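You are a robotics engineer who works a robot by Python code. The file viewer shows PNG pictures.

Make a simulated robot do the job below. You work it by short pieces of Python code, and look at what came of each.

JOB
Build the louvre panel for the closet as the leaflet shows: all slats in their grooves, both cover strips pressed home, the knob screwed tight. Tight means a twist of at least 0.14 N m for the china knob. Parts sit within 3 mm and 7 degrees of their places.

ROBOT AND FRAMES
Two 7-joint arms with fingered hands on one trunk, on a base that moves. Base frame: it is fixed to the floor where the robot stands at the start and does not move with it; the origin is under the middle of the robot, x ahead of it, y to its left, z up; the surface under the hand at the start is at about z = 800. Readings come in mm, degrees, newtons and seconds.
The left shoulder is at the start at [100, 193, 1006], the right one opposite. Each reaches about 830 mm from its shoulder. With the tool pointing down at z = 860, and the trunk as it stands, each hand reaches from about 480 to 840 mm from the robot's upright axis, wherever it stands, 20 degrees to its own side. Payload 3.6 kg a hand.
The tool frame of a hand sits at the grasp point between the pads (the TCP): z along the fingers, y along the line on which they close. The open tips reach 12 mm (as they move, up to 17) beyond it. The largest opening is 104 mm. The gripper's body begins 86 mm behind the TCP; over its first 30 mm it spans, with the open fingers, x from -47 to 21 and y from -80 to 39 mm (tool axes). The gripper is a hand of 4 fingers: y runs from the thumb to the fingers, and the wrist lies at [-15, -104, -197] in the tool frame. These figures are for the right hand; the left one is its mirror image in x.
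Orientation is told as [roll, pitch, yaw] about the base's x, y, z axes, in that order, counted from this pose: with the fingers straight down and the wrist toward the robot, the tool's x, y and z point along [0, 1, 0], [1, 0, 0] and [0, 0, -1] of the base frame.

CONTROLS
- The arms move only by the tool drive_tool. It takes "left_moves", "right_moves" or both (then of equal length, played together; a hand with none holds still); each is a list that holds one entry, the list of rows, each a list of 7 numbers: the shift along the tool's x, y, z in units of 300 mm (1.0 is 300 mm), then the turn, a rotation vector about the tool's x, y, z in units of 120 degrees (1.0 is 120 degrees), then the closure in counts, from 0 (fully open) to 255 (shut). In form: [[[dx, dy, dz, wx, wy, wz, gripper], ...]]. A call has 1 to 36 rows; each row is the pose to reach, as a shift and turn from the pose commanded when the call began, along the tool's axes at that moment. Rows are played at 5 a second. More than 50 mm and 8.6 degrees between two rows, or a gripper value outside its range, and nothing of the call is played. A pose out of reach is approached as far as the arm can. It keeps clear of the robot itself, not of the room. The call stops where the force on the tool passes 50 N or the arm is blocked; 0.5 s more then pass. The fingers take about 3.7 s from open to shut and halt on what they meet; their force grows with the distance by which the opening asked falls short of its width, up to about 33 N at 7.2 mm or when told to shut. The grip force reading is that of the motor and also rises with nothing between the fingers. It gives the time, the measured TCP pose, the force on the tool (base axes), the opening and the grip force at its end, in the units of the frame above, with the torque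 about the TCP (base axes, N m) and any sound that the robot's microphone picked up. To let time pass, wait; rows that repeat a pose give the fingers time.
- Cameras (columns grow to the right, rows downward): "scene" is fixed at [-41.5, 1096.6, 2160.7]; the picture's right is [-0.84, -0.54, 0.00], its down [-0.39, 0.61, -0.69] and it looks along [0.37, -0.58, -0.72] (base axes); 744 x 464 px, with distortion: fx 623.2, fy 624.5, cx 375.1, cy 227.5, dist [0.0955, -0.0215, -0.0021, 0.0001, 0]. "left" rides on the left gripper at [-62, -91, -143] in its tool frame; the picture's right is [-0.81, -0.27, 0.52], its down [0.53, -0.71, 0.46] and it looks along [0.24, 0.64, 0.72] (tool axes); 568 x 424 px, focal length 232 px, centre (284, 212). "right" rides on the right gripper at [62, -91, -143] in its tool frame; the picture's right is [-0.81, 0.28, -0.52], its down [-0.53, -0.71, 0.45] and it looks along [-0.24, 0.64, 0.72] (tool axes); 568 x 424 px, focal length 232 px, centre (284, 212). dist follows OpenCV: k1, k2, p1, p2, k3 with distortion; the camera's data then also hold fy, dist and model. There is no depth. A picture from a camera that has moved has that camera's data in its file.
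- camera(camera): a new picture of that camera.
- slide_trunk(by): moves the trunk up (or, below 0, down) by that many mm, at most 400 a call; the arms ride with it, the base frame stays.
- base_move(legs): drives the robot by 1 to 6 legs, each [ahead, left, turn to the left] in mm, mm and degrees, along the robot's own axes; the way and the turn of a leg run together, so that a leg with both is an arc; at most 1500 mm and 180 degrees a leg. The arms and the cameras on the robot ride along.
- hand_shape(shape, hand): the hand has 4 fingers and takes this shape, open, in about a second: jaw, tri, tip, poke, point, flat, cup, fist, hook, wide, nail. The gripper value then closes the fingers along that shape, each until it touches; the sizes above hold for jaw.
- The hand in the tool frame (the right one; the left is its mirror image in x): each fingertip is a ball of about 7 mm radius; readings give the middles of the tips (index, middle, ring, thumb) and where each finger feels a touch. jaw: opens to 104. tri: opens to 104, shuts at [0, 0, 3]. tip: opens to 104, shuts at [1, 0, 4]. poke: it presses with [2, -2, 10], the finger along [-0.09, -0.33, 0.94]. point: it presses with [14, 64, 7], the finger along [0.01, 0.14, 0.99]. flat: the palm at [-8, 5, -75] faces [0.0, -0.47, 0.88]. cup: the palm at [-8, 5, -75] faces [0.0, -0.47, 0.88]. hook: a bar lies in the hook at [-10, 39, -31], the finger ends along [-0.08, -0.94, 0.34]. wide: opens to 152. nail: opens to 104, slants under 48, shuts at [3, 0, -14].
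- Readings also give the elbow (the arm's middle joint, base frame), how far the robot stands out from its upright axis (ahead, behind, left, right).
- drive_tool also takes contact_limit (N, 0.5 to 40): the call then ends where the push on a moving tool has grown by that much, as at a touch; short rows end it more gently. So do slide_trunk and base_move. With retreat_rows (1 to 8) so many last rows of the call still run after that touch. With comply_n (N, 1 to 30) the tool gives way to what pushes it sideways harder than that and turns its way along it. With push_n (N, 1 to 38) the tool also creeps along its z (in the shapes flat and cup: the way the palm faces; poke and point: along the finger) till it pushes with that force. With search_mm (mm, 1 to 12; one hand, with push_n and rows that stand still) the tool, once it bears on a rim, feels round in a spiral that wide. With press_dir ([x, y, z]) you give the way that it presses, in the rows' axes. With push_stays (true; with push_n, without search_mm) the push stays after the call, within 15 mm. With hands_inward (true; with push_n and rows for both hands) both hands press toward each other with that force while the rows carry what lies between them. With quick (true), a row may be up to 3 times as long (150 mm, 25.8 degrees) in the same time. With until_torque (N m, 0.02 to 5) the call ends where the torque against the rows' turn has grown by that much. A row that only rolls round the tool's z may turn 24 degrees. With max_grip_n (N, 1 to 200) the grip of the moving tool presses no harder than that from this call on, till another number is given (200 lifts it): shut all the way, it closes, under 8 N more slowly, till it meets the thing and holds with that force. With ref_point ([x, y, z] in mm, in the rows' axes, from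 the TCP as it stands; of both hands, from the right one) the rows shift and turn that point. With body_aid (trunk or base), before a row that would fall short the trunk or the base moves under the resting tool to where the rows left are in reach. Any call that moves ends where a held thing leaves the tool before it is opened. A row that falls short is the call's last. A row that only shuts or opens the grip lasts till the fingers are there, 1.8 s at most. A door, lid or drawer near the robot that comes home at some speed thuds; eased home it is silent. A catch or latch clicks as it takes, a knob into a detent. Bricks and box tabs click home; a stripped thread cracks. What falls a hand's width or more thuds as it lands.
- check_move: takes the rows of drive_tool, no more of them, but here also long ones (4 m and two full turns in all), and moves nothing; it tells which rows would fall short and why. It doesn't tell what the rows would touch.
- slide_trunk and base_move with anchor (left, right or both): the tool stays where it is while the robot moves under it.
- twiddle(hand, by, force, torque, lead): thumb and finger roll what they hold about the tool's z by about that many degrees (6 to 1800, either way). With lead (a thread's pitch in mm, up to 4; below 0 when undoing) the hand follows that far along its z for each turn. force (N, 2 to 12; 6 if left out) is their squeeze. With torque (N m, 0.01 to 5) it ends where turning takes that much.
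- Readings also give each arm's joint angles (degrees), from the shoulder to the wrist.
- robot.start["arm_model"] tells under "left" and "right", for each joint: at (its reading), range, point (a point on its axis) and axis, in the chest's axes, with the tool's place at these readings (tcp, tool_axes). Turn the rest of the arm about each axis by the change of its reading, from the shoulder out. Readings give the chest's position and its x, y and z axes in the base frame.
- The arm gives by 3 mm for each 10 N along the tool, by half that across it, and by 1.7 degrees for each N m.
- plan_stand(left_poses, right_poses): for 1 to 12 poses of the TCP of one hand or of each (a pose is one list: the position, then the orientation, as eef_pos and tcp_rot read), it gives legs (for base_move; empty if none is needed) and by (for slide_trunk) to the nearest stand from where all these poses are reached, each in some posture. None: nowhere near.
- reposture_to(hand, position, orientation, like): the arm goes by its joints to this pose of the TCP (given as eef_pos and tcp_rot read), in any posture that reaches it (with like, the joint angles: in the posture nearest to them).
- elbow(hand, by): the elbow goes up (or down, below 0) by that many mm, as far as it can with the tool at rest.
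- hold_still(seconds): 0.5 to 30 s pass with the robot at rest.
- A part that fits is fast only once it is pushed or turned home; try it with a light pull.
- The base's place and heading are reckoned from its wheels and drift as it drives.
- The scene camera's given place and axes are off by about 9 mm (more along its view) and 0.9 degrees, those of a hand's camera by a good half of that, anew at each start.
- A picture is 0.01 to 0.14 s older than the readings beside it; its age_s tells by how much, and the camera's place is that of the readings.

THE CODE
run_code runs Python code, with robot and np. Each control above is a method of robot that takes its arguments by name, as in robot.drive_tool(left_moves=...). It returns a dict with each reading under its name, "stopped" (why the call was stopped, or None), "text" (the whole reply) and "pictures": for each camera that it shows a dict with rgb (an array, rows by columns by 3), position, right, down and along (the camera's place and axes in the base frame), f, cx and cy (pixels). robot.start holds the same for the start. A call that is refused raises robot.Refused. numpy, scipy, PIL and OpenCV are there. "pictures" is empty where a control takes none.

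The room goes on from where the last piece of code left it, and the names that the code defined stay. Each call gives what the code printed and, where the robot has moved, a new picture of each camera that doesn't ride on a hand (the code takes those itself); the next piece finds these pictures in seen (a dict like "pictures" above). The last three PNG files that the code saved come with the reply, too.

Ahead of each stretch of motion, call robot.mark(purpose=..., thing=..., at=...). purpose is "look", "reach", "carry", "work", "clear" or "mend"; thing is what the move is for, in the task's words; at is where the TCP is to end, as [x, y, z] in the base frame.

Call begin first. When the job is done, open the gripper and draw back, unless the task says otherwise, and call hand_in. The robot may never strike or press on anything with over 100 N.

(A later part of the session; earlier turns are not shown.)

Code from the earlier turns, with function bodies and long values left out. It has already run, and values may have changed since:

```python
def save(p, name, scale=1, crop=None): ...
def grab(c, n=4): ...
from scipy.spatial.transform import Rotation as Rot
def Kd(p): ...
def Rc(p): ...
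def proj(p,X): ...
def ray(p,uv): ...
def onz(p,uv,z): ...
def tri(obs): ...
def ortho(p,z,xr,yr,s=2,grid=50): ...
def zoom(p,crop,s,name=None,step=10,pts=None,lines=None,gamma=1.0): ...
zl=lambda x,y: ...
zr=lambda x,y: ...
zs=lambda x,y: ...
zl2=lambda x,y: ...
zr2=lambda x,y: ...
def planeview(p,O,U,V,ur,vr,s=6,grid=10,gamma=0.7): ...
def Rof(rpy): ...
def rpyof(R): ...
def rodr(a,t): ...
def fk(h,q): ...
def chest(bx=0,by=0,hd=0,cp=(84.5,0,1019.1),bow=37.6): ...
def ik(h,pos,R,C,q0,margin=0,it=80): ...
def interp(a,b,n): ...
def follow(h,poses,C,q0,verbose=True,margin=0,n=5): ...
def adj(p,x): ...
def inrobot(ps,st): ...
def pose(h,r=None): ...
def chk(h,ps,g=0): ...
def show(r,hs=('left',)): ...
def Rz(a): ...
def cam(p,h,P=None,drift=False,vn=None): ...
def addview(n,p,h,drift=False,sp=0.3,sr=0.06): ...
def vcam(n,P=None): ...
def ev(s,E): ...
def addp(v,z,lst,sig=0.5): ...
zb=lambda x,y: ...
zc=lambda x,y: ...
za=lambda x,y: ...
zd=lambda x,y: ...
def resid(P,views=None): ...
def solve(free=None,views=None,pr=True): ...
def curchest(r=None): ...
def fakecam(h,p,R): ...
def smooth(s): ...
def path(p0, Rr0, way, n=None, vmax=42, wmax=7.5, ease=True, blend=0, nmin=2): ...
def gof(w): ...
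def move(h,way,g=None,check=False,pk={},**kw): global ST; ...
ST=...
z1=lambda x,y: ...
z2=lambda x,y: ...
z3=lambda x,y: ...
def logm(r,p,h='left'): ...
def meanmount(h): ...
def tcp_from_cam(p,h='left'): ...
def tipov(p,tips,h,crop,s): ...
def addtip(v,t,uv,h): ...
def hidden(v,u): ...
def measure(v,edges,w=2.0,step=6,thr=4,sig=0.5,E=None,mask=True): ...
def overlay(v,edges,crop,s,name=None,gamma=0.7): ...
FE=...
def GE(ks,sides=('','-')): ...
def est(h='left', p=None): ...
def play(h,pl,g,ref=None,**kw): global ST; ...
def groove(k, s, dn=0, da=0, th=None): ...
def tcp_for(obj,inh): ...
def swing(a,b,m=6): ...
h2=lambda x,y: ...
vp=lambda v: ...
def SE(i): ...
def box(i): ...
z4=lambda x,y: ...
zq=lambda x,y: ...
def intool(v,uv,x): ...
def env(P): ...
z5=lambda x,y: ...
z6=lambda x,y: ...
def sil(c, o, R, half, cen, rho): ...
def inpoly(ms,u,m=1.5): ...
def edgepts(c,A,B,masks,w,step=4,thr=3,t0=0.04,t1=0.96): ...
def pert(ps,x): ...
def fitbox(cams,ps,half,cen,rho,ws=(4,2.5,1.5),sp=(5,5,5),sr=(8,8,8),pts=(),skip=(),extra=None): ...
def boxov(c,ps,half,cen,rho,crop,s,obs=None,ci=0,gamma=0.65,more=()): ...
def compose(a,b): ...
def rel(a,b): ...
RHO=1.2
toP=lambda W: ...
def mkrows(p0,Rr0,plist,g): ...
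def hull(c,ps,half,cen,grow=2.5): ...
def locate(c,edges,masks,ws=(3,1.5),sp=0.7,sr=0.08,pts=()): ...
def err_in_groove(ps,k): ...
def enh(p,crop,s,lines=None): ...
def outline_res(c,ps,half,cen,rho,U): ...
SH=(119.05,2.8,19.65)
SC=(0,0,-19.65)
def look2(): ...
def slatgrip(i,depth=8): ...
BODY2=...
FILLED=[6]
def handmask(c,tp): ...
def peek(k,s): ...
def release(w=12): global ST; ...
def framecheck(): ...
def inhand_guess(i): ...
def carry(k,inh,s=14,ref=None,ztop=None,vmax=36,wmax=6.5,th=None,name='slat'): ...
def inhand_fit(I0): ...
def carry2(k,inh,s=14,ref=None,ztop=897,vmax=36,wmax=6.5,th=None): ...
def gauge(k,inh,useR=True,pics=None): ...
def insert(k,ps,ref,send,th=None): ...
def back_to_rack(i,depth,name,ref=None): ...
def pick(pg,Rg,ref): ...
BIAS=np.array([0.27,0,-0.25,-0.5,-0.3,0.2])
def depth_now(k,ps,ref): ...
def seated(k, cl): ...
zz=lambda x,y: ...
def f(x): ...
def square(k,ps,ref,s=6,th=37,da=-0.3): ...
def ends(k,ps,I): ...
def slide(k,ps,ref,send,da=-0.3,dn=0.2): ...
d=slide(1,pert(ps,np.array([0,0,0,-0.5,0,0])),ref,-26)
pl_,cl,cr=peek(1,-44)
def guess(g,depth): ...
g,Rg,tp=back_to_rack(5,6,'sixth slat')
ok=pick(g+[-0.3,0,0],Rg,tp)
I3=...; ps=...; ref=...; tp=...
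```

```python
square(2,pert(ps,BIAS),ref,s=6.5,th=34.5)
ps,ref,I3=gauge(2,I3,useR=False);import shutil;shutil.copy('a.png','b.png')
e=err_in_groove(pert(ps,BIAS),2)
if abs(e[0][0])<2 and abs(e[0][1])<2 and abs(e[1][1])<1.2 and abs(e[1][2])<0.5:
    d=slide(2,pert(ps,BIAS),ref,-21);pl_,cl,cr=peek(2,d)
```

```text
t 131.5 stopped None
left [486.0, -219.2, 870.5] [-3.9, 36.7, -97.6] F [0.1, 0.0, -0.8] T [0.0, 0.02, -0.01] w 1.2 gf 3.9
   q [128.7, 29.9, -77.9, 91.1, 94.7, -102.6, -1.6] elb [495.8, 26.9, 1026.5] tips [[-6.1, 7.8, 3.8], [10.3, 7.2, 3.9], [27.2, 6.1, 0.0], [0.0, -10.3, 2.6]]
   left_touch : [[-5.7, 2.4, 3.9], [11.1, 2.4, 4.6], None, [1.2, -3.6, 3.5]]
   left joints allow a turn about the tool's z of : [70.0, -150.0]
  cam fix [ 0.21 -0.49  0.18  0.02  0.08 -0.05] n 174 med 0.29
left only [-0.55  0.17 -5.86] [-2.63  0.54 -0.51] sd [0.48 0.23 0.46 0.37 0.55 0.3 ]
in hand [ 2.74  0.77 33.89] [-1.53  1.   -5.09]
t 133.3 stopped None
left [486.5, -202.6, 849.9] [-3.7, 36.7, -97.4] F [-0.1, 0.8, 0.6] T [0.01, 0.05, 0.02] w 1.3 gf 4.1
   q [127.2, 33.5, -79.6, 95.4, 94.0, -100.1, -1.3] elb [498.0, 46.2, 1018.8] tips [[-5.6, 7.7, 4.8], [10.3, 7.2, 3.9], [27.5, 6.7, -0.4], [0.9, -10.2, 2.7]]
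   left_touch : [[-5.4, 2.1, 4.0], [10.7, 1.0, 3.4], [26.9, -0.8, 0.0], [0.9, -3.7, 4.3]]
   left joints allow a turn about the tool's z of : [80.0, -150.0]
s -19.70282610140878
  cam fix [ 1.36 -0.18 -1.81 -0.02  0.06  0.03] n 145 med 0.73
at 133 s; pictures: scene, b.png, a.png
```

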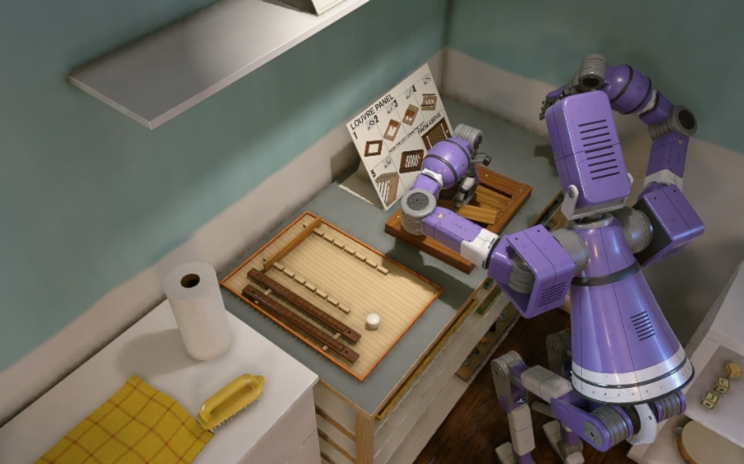

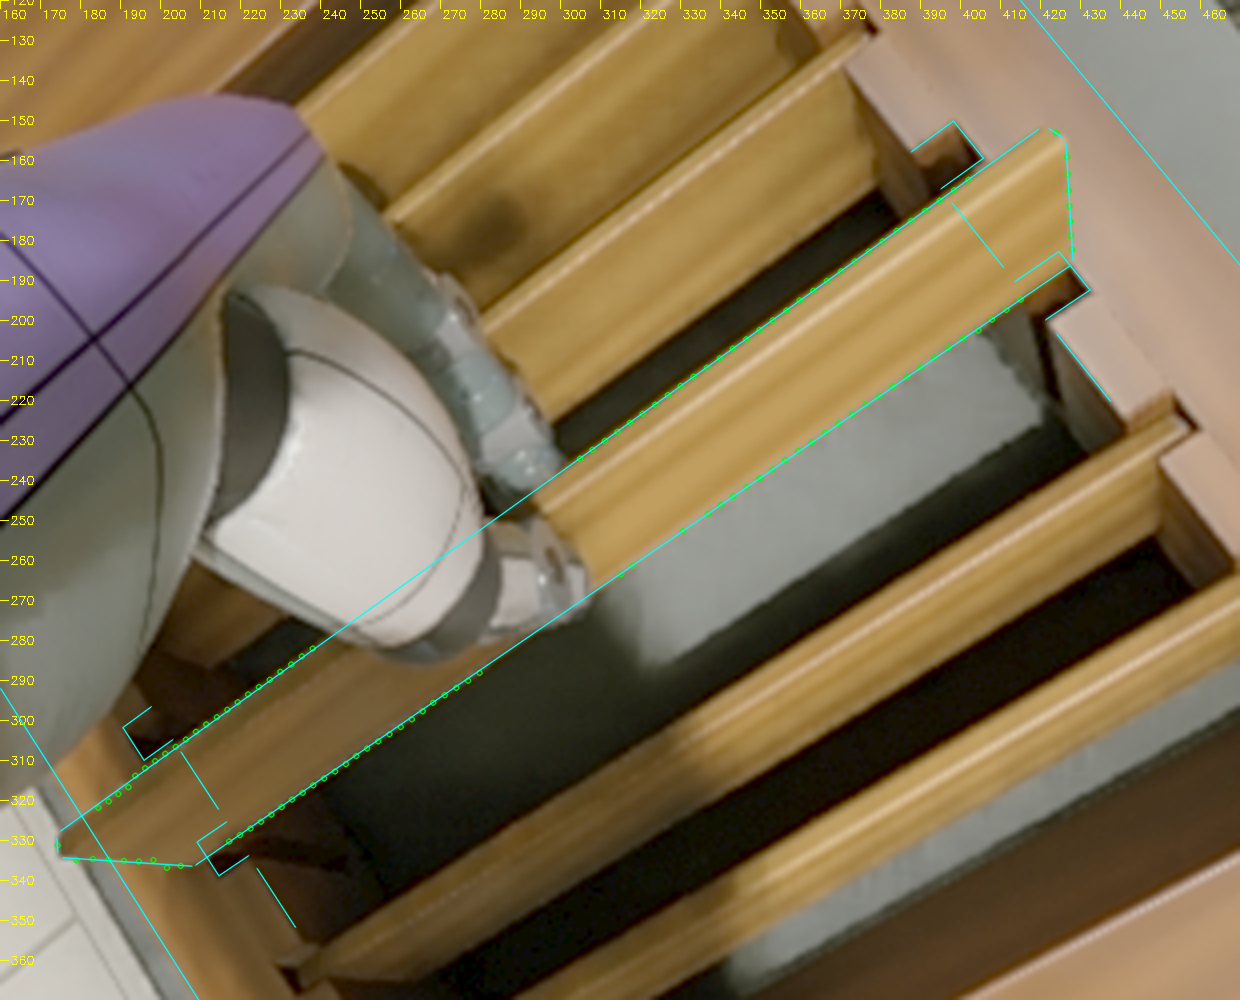

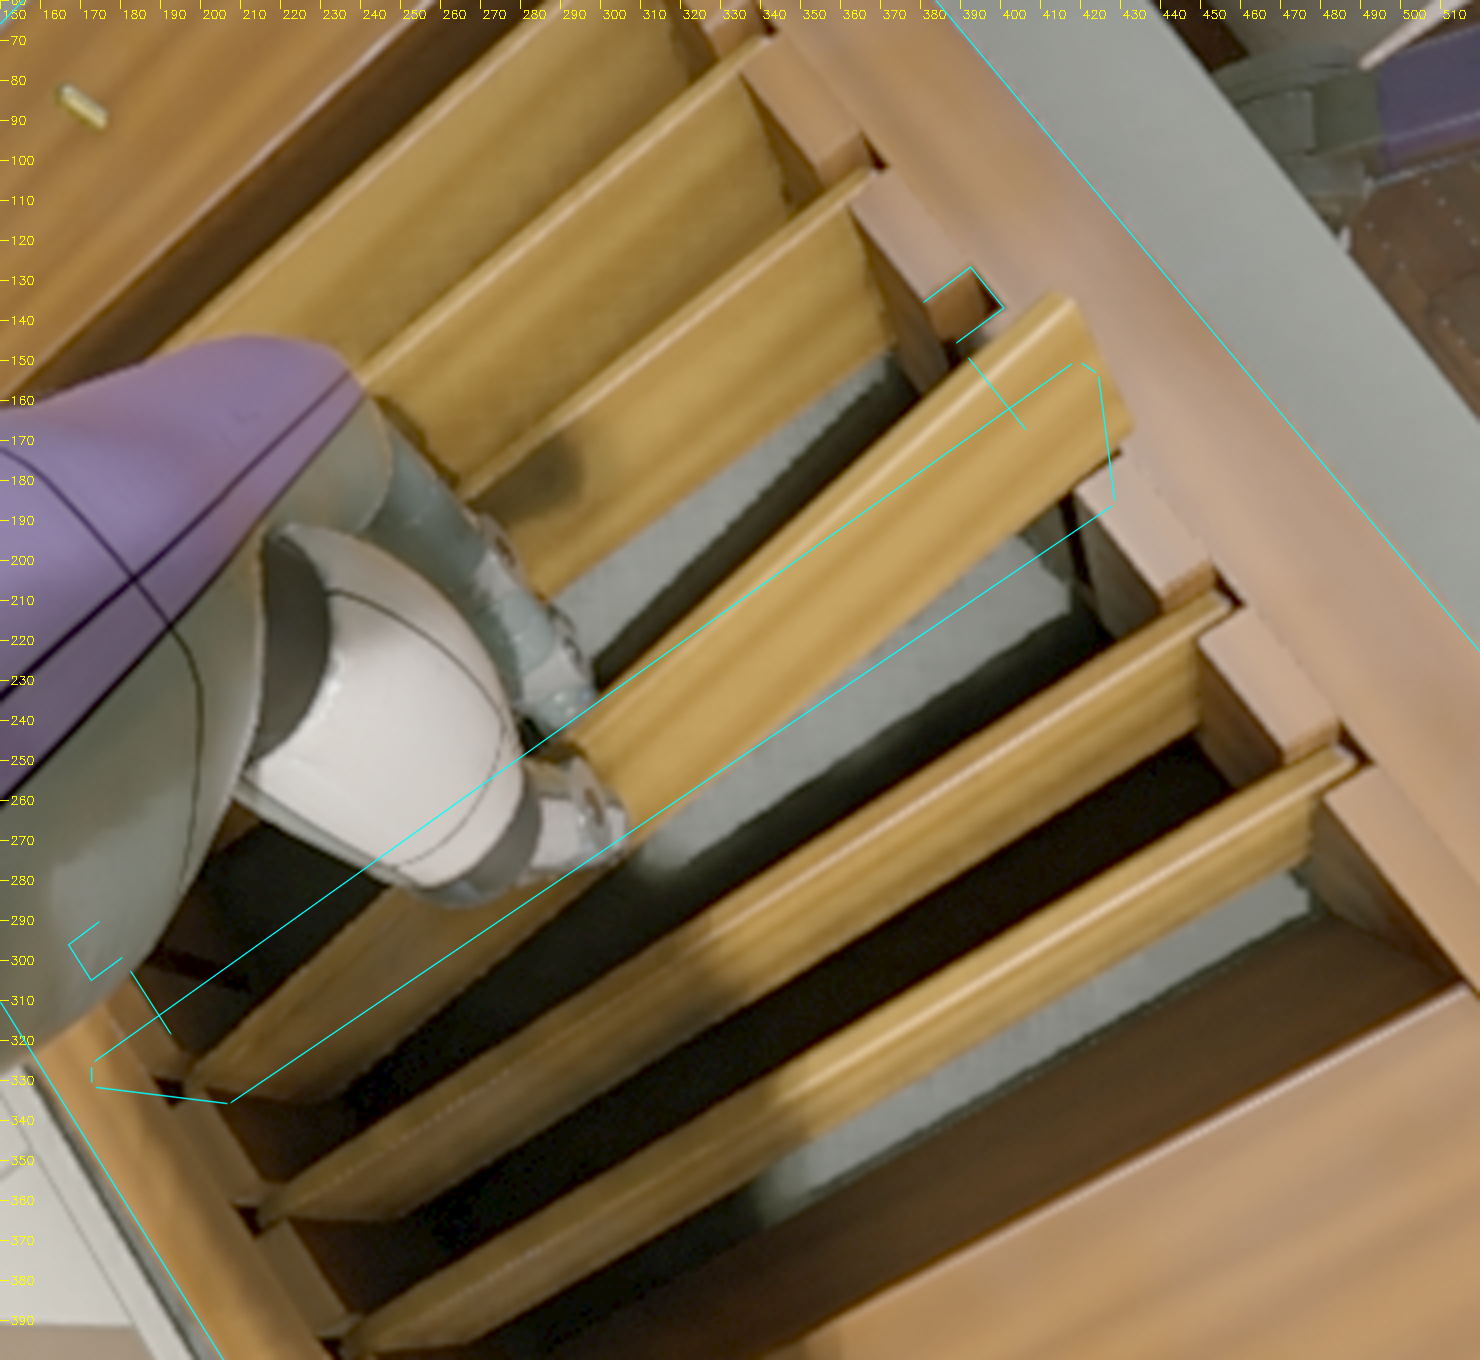

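```python
def gauge2(k,ps0,masks=(),ws=(4,2.5,1.5),inwall=None):
    pl_,cl,cr=look2();tp=tcp_from_cam(pl_)
    cl2,segs=locate(cl,FE[:8]+GE([i for i in range(7) if i not in FILLED+[k]])+[e for i in FILLED for e in GE([i])[0::4]+GE([i])[2::4]],[BODY2,hull(cl,ps0,SH,SC,4)],sp=1.0,ws=(3,2,1.2))
    tp=(tp[0]+cl2['position']-cl['position'],tp[1]);tips=np.array(ST['left_fingertips']);ym=(tips[0,1]+tips[3,1])/2-0.2
    def extra(q):
        p,R=rel(q,tp);r=[((p+R@np.array([0,ym,3.5]))[1])/0.7]
        if inwall is not None: r.append(rel(groove(k,0),(q[0]+q[1]@np.array(inwall),q[1]))[0][1]/0.7)
        return np.array(r)
    ps,x,sd,obs=fitbox([(cl2,[BODY2]+list(masks))],ps0,SH,SC,RHO,ws=ws,extra=extra)
    print('slat',*err_in_groove(ps,k),'sd',sd)
    for n,p in[('near bottom',(-119.05,0,0)),('far bottom',(119.05,0,0)),('far top',(119.05,0,-39.3))]: print('  ',n,rel(groove(k,0),(ps[0]+ps[1]@np.array(p),ps[1]))[0])
    save(boxov(cl2,ps,SH,SC,RHO,(160,110,470,370),4.5,obs,0,gamma=0.55,more=segs),'a.png')
    i2=rel(tp,ps);print('in hand',i2[0],Rot.from_matrix(i2[1]).as_rotvec(degrees=True))
    return ps,tp,i2
ps,ref,I3=gauge2(2,pert(groove(2,0),np.array([-4.5,0,21,-2,-10,0.])),masks=[[[180,328],[235,322],[235,345],[180,345]]],inwall=(115,0,-20))
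```

```text
cam fix [ 1.59 -0.76 -2.39 -0.06  0.11 -0.  ] n 148 med 0.25
slat [-5.68 -2.08 19.73] [  1.57 -11.29   0.58] sd [0.31 0.42 0.8  0.49 0.39 0.27]
   near bottom [-122.42   -2.95   -3.6 ]
   far bottom [111.06  -1.21  43.06]
   far top [118.75  -0.1    4.54]
in hand [-2.67 -2.   32.41] [  2.18 -10.91  -4.1 ]
at 133 s; pictures: a.png
```

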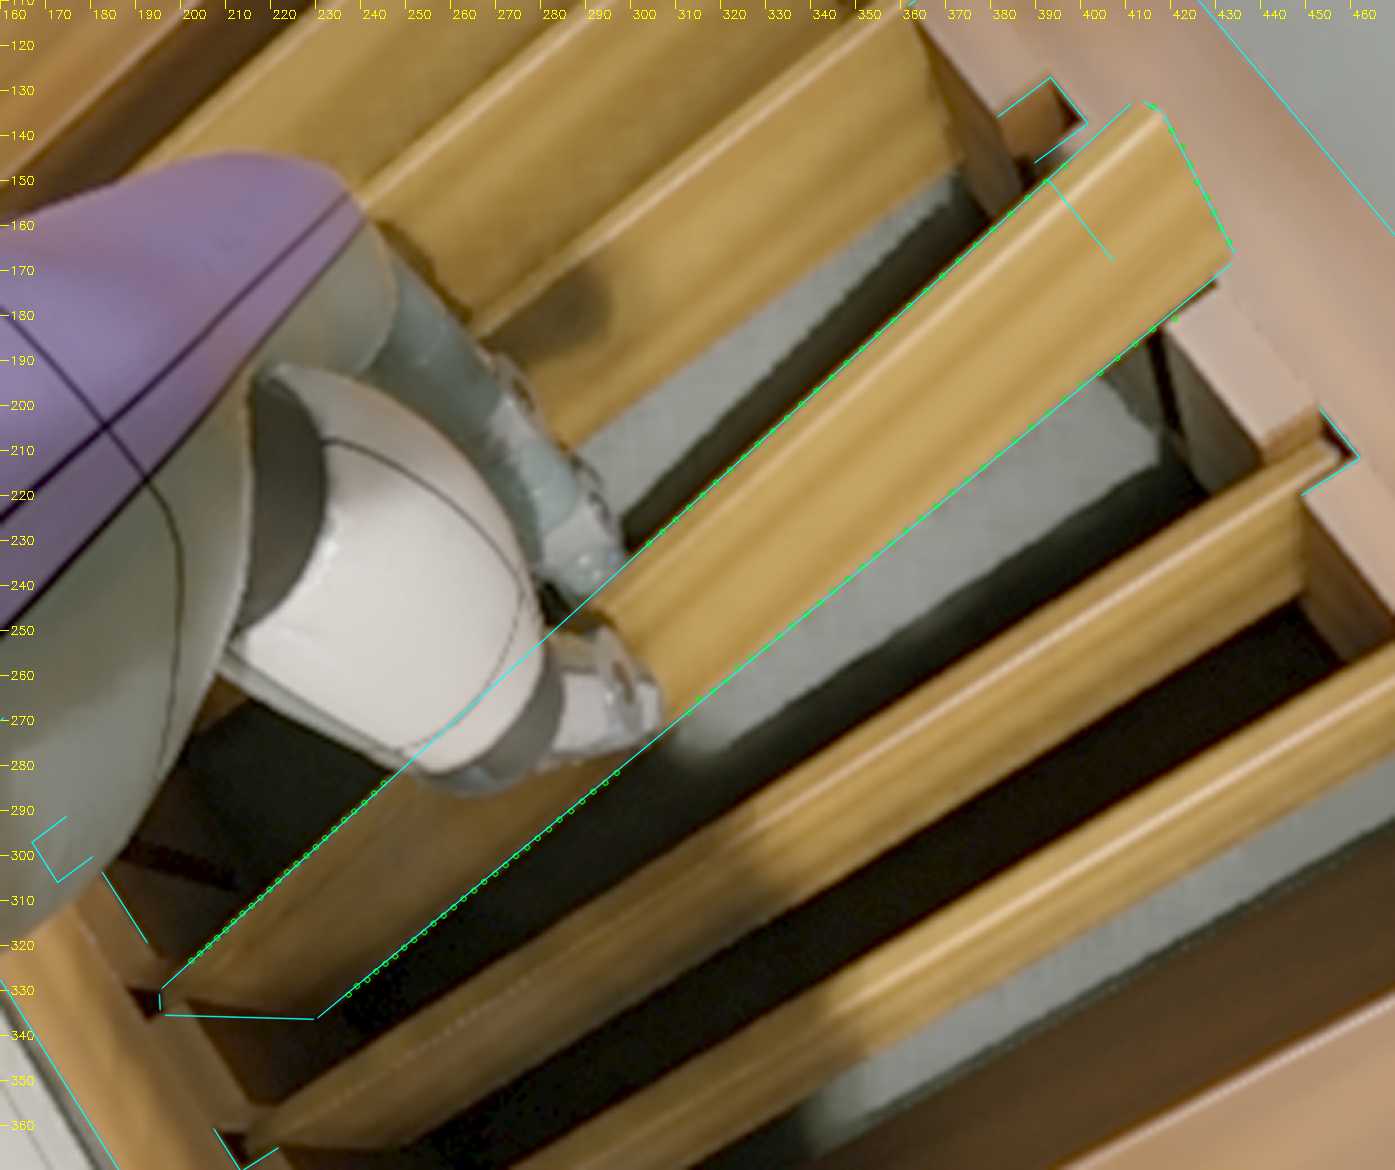

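```python
import inspect
pl_,cl,cr=look2()
zoom(cl,(0,0,568,424),2,'a.png',50,gamma=0.7)
zoom(cr,(0,0,568,424),2,'b.png',50,gamma=0.7)
zoom(cl,(150,60,520,400),4,'c.png',20,gamma=0.6)
print(ST['text'])
```

```text
time: 133.3
left_eef_pos: [486.5, -202.6, 849.9]
left_tcp_rot: [-3.7, 36.7, -97.4]
left_contact_force: [-0.1, 0.8, 0.6]
left_wrist_torque: [0.01, 0.05, 0.02]
left_width: 1.3
left_finger_force: 4.1
left_shape: jaw
left_fingertips: [[-5.6, 7.7, 4.8], [10.3, 7.2, 3.9], [27.5, 6.7, -0.4], [0.9, -10.2, 2.7]]
left_touch: [[-5.4, 2.1, 4.0], [10.7, 1.0, 3.4], [26.9, -0.8, 0.0], [0.9, -3.7, 4.3]]
left_joint angles: [127.2, 33.5, -79.6, 95.4, 94.0, -100.1, -1.3]
left_elbow: [498.0, 46.2, 1018.8]
right_eef_pos: [341.3, -491.8, 1031.2]
right_tcp_rot: [-2.2, 9.8, -29.1]
right_contact_force: [-0.5, -0.1, 0.8]
right_wrist_torque: [0.01, -0.01, 0.0]
right_width: 103.4
right_finger_force: 0.0
right_shape: jaw
right_fingertips: [[5.7, 58.1, 2.8], [-11.5, 58.6, 3.5], [-27.5, 58.9, -0.4], [0.3, -58.9, 2.2]]
right_joint angles: [146.4, 49.1, -71.0, 102.1, -93.1, 104.2, -131.5]
right_elbow: [49.4, -560.4, 1094.2]
left joints allow a turn about the tool's z of: [80.0, -150.0]
trunk travel left (down, up): [-239.0, 297.0]
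robot x, y, heading: [-0.1, -46.3, -31.6]
stands out: [603.0, 293.0, 410.0, 484.0]
chest position: [70.5, -92.4, 1023.5]
chest axes: [[0.6789, -0.4143, -0.6062], [0.5209, 0.8536, -0.0001], [0.5175, -0.3157, 0.7953]]
at 133 s; pictures: a.png, b.png, c.png
```

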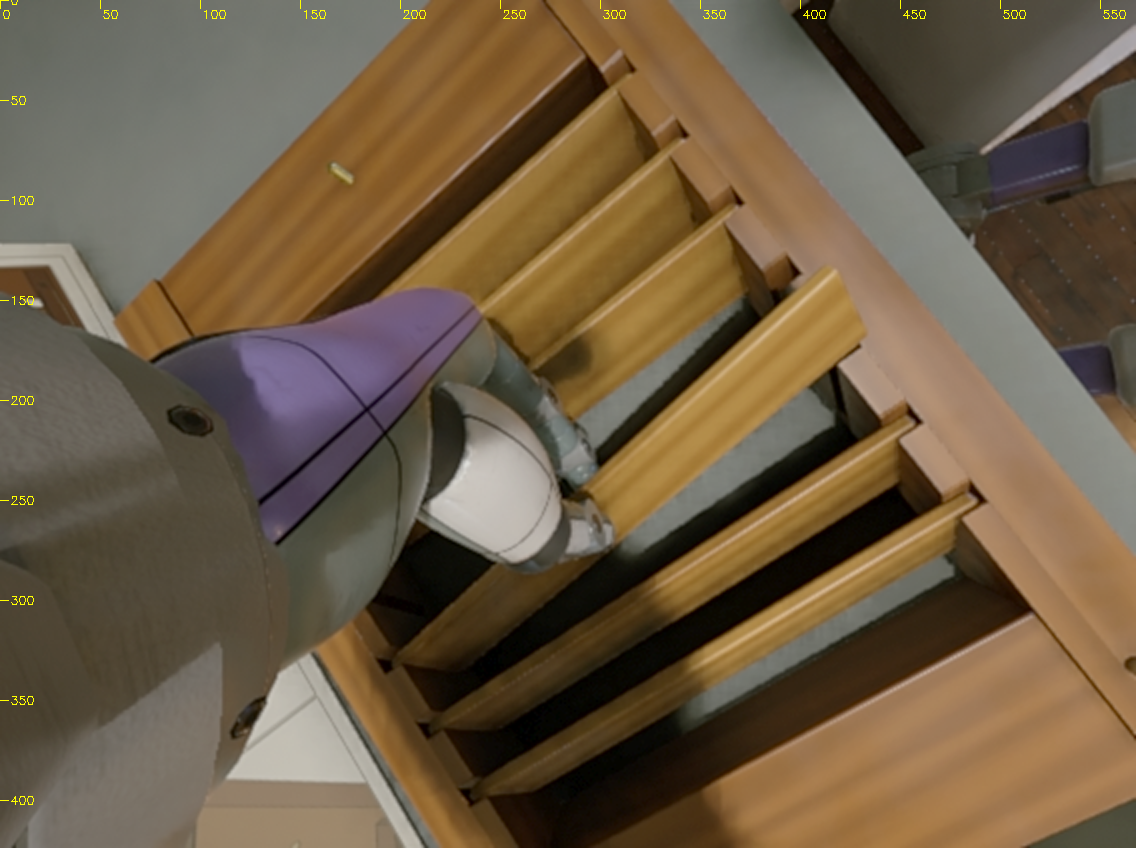

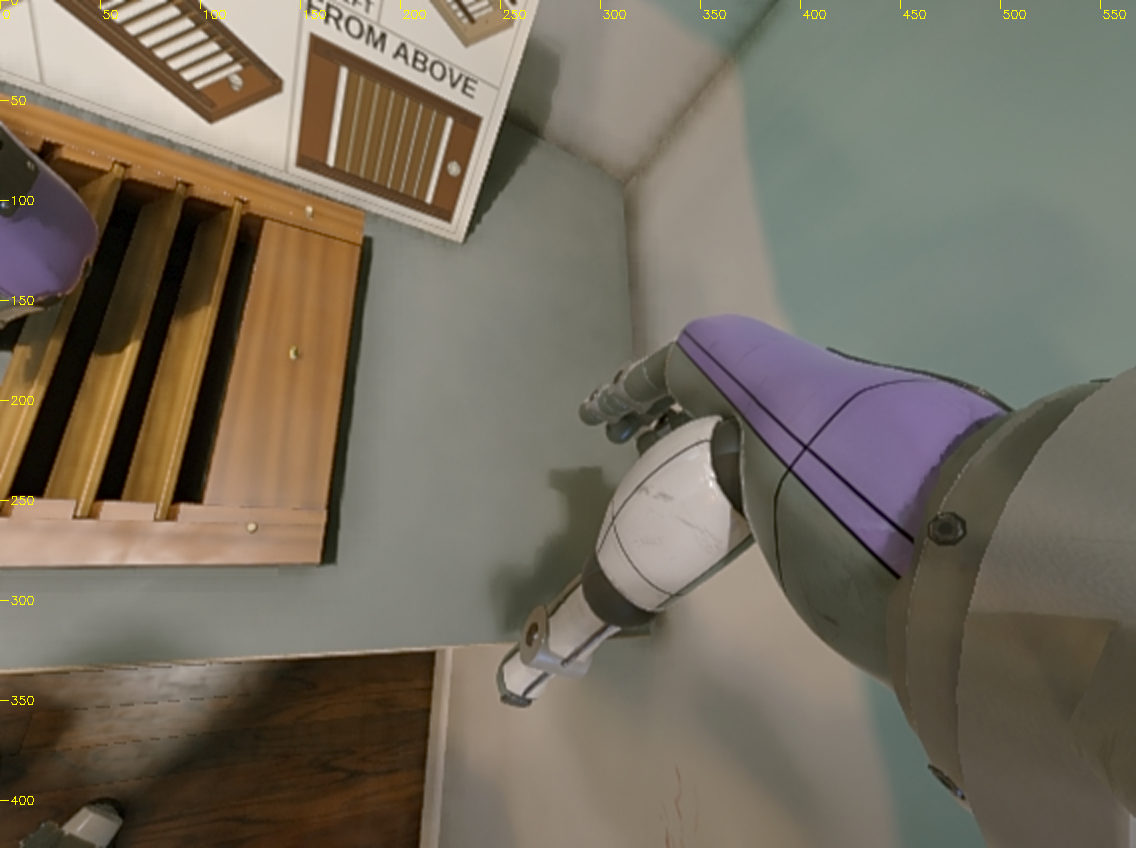

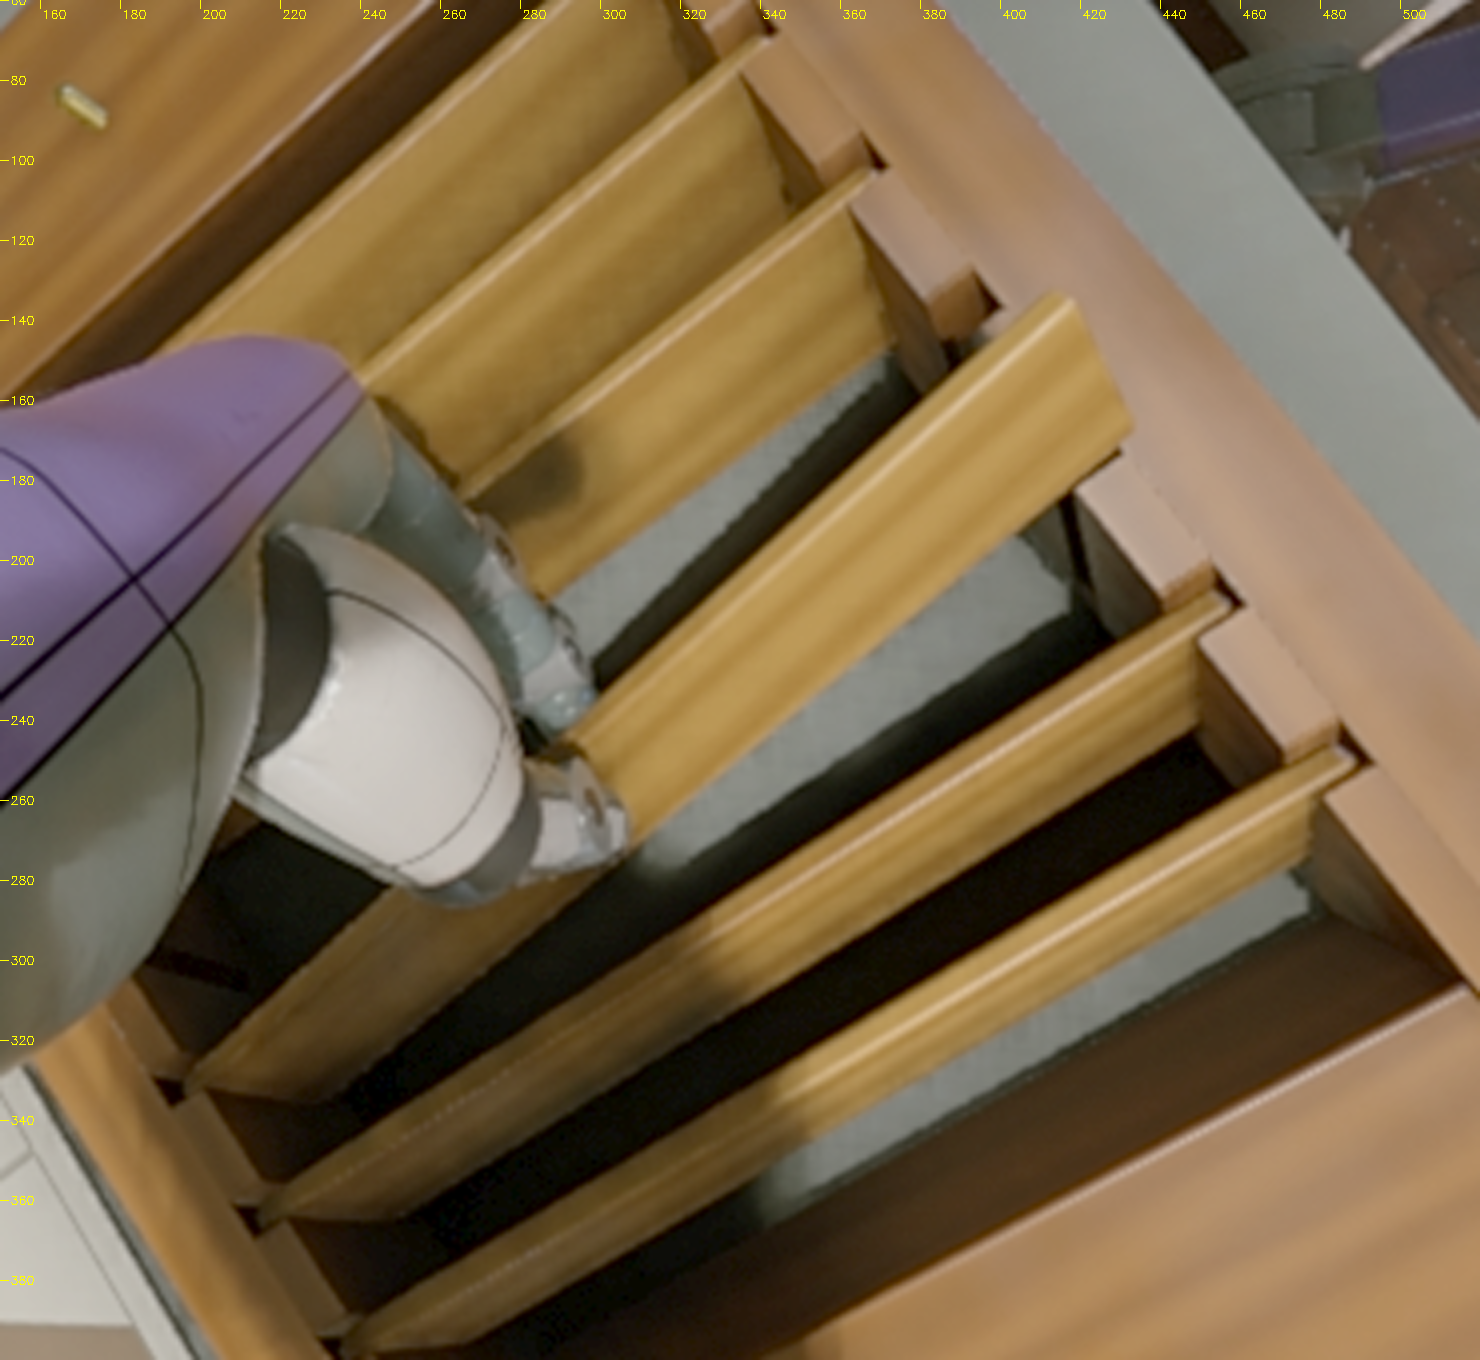

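```python
def ing(k,a,n,z,roll=0,rx=1.0,rz=0):
    return compose(groove(k,0),(np.array([a,n,z],float),Rot.from_rotvec([rx,roll,rz],degrees=True).as_matrix()))
e0=err_in_groove(ps,2);print(e0)
pl=[]
for f in (0.12,0.3,0.5,0.7,0.88,1.0):
    ph=e0[1][1]+(-3.3-e0[1][1])*f; r=np.radians(-ph)
    zn=-3.6-1.4*min(1,2*f); zf=zn+238.1*np.sin(r)
    wall=118.75+(120.6-118.75)*f
    afb=wall-min(zf*np.tan(r),39.3*np.sin(r))
    a=afb-119.05*np.cos(r)
    o=ing(2,a,e0[0][1]*(1-f)+(-0.3)*f,(zn+zf)/2,ph,e0[1][0],e0[1][2]*(1-f))
    pl.append(tcp_for(o,I3));print(round(ph,1),round(a,2),round(zf,1),pl[-1][0],rpyof(pl[-1][1]))
robot.mark(purpose='mend',thing='sixth slat',at=tcp_for(ing(2,0,0,20),I3)[0].tolist())
play('left',pl,255,ref)
ps_old=ps
ps,ref,I4=gauge2(2,o)
```

```text
(array([-5.68, -2.08, 19.73]), array([  1.57, -11.29,   0.58]))
-10.3 -5.2 38.8 [ 487.29 -204.71  850.77] [ -2.94  36.86 -97.49]
-8.9 -3.38 32.4 [ 488.22 -207.14  853.33] [ -1.46  36.98 -97.42]
-7.3 -1.64 25.2 [ 488.97 -209.83  856.16] [  0.19  37.11 -97.34]
-5.7 -0.28 18.6 [ 489.35 -212.16  858.55] [  1.83  37.24 -97.26]
-4.3 0.71 12.7 [ 489.46 -214.24  860.68] [  3.32  37.35 -97.18]
-3.3 1.25 8.7 [ 489.41 -215.62  862.1 ] [  4.31  37.43 -97.12]
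t 134.8 stopped None
left [488.3, -213.9, 861.9] [4.4, 37.4, -97.5] F [-0.6, 0.5, 0.0] T [-0.03, 0.01, -0.01] w 1.3 gf 3.9
   q [129.6, 31.1, -80.3, 97.5, 89.9, -100.9, -2.4] elb [497.0, 32.2, 1028.0] tips [[-5.6, 7.7, 4.8], [10.3, 7.2, 3.9], [27.5, 6.7, -0.4], [0.9, -10.2, 2.7]]
   left_touch : [[-5.1, 3.5, 3.6], [11.3, 2.0, 3.8], None, [1.1, -3.9, 4.4]]
   left joints allow a turn about the tool's z of : [80.0, -160.0]
  cam fix [ 0.95 -0.79 -0.43 -0.01  0.04 -0.03] n 126 med 0.16
slat [ 0.83 -1.31  3.35] [ 1.14 -3.54 -0.07] sd [0.25 0.34 0.55 0.44 0.4  0.29]
   near bottom [-117.99   -1.1    -4.  ]
   far bottom [119.66  -1.52  10.69]
   far top [122.08  -0.74 -28.53]
in hand [-2.93 -1.73 32.64] [  1.65 -11.35  -4.42]
at 135 s; pictures: scene, a.png
```

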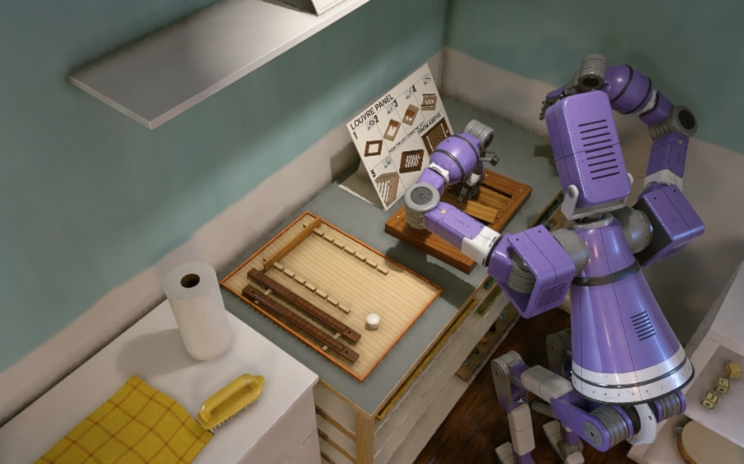

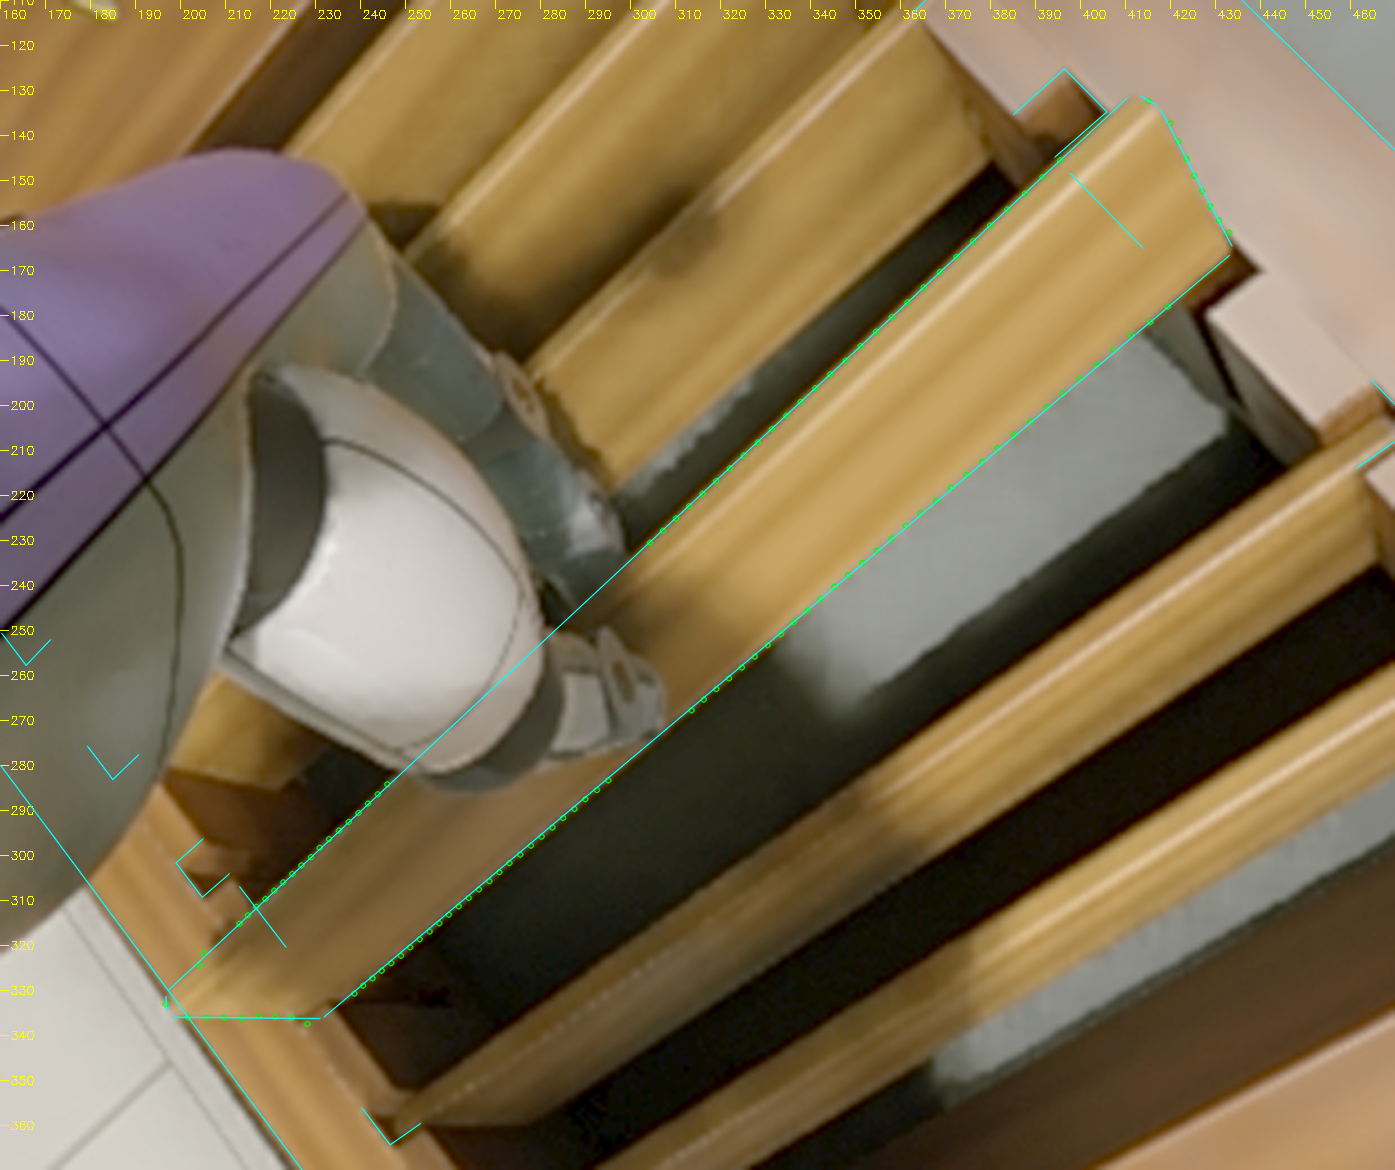

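```python
pl=[tcp_for(ing(2,a,n,z,r,1.14,0),I4) for a,n,z,r in [(0.85,-0.3,4.2,-3.5),(0.8,0.2,6,-3.3),(0.65,0.2,8.5,-2.8),(0.45,0.2,11.5,-2.2)]]
play('left',pl,255,ref,contact_limit=3)
ps,ref,I5=gauge2(2,ing(2,0.45,0.2,11.5,-2.2))
```

```text
t 136.1 stopped None
left [485.9, -210.6, 854.8] [5.8, 37.4, -97.4] F [-0.5, 1.0, 1.8] T [0.02, 0.03, 0.02] w 1.2 gf 3.9
   q [128.9, 32.0, -80.7, 99.8, 88.5, -100.2, -2.1] elb [493.4, 36.9, 1026.2] tips [[-5.6, 7.7, 4.8], [10.3, 7.2, 3.9], [27.5, 6.7, -0.4], [0.9, -10.2, 2.7]]
   left_touch : [[-6.0, 2.0, 2.4], [11.3, 1.2, 3.4], [27.7, -0.5, 0.5], [1.0, -4.0, 4.2]]
   left joints allow a turn about the tool's z of : [90.0, -160.0]
  cam fix [ 1.33  0.28 -0.67  0.02  0.07 -0.02] n 125 med 0.24
slat [ 0.4  -2.2  11.41] [ 6.1  -1.2   0.09] sd [0.26 0.32 0.54 0.46 0.4  0.32]
   near bottom [-118.62   -2.26    8.92]
   far bottom [119.43  -2.14  13.9 ]
   far top [120.24   2.03 -25.17]
in hand [-3.01 -4.46 32.96] [  6.75 -10.61  -3.84]
at 136 s; pictures: scene, a.png
```

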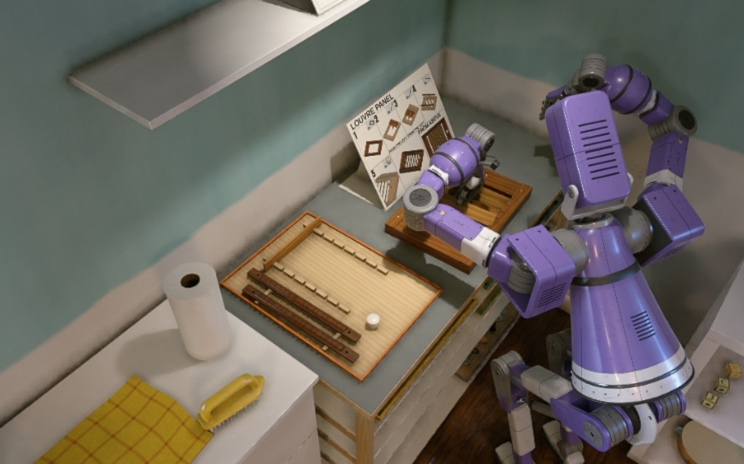

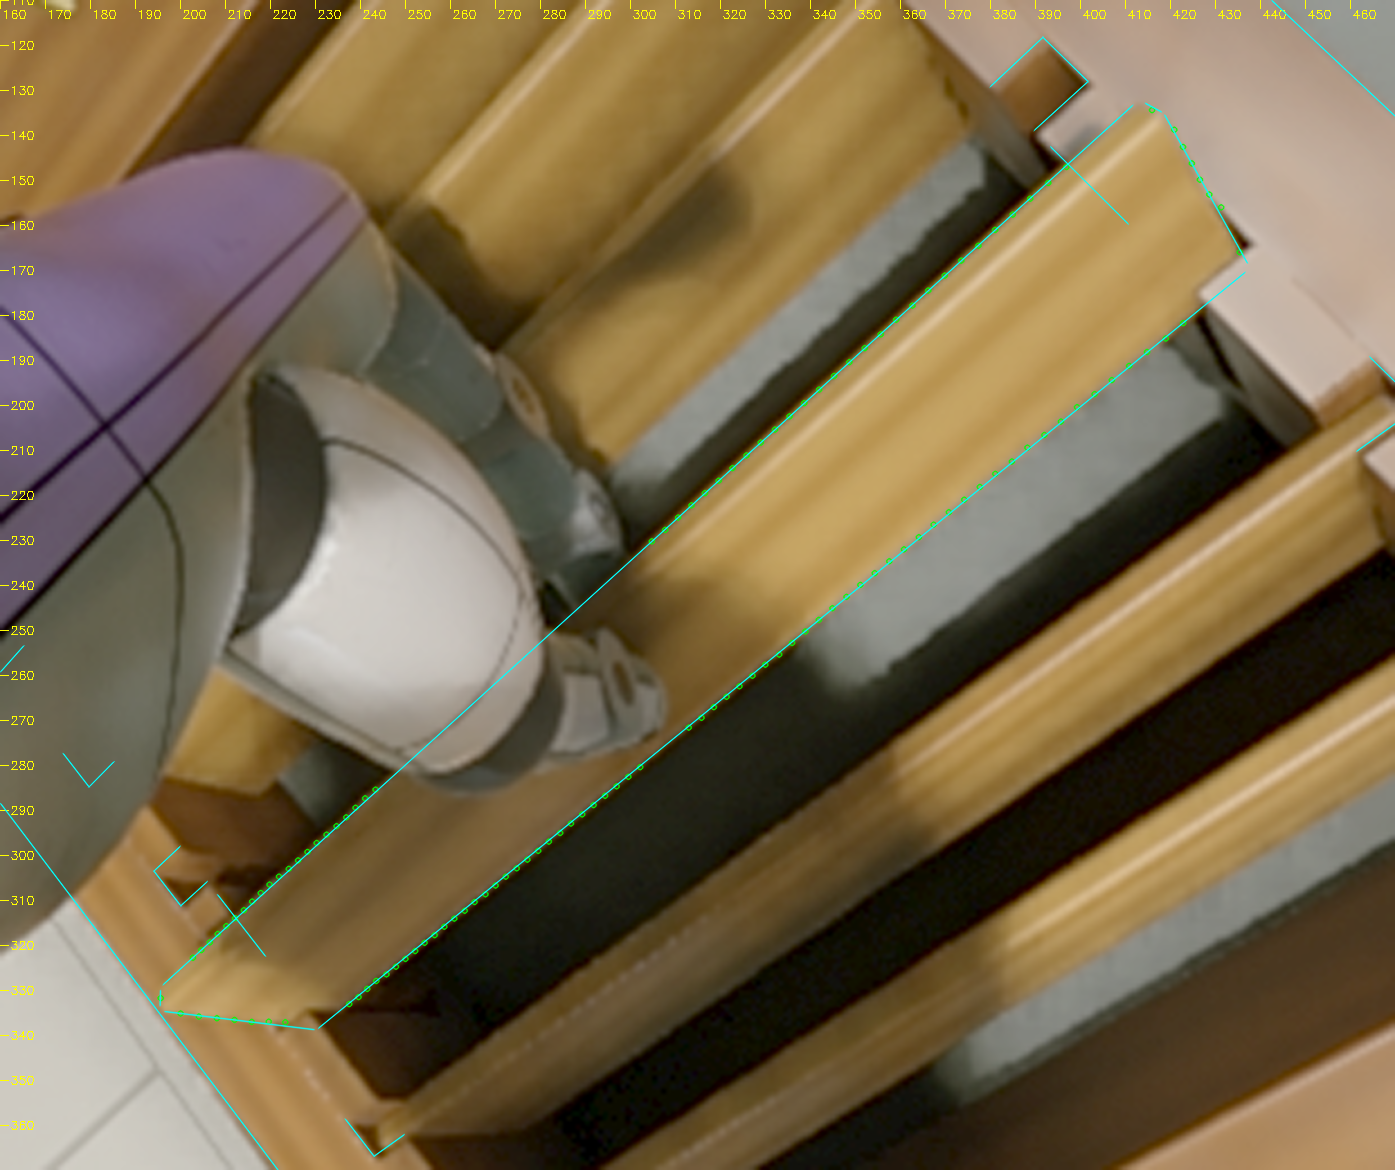

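```python
G=groove(2,0)[1]
pl=[(ref[0]+G@np.array([da,dn,dz]),G@Rot.from_rotvec([0,r,0],degrees=True).as_matrix()@G.T@ref[1]) for da,dn,dz,r in[(-0.4,-0.9,3.5,0.6),(-0.8,-1.5,7.5,1.2)]]
play('left',pl,255,ref,contact_limit=3)
release(10)
pl_,cl,cr=peek(2,-44);seated(2,cl)
```

```text
t 136.9 stopped None
left [486.0, -204.6, 849.0] [6.5, 37.4, -97.4] F [-0.9, 1.0, 0.2] T [0.01, 0.01, -0.01] w 1.3 gf 4.6
   q [128.4, 33.1, -80.9, 101.9, 87.6, -99.7, -1.9] elb [497.5, 44.4, 1017.0] tips [[-5.6, 7.7, 4.8], [11.4, 8.6, 4.3], [27.5, 6.7, -0.4], [-0.4, -10.2, 2.2]]
   left_touch : [[-4.9, 3.5, 3.5], [11.0, 0.7, 3.5], [26.5, 1.3, 0.1], [1.5, -3.6, 3.9]]
   left joints allow a turn about the tool's z of : [100.0, -160.0]
t 138.1 stopped None
left [486.1, -204.7, 849.0] [6.5, 37.4, -97.4] F [0.5, 0.2, 0.8] T [0.0, -0.02, -0.01] w 8.3 gf 0.0
   q [128.4, 33.1, -80.9, 101.8, 87.6, -99.7, -1.9] elb [498.3, 44.1, 1019.7] tips [[-5.1, 12.1, 4.1], [10.5, 12.4, 4.0], [26.9, 11.8, 0.3], [0.9, -12.8, 2.7]]
   left_mean force : [-0.11, 0.05, -0.12]
   right_mean force : [-0.01, 0.04, 0.22]
   left joints allow a turn about the tool's z of : [100.0, -160.0]
  cam fix [ 0.38 -0.95  0.83 -0.03  0.07 -0.01] n 151 med 0.19
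top edge off (px) [0.4, 0.7]
at 138 s; pictures: scene, a.png
```

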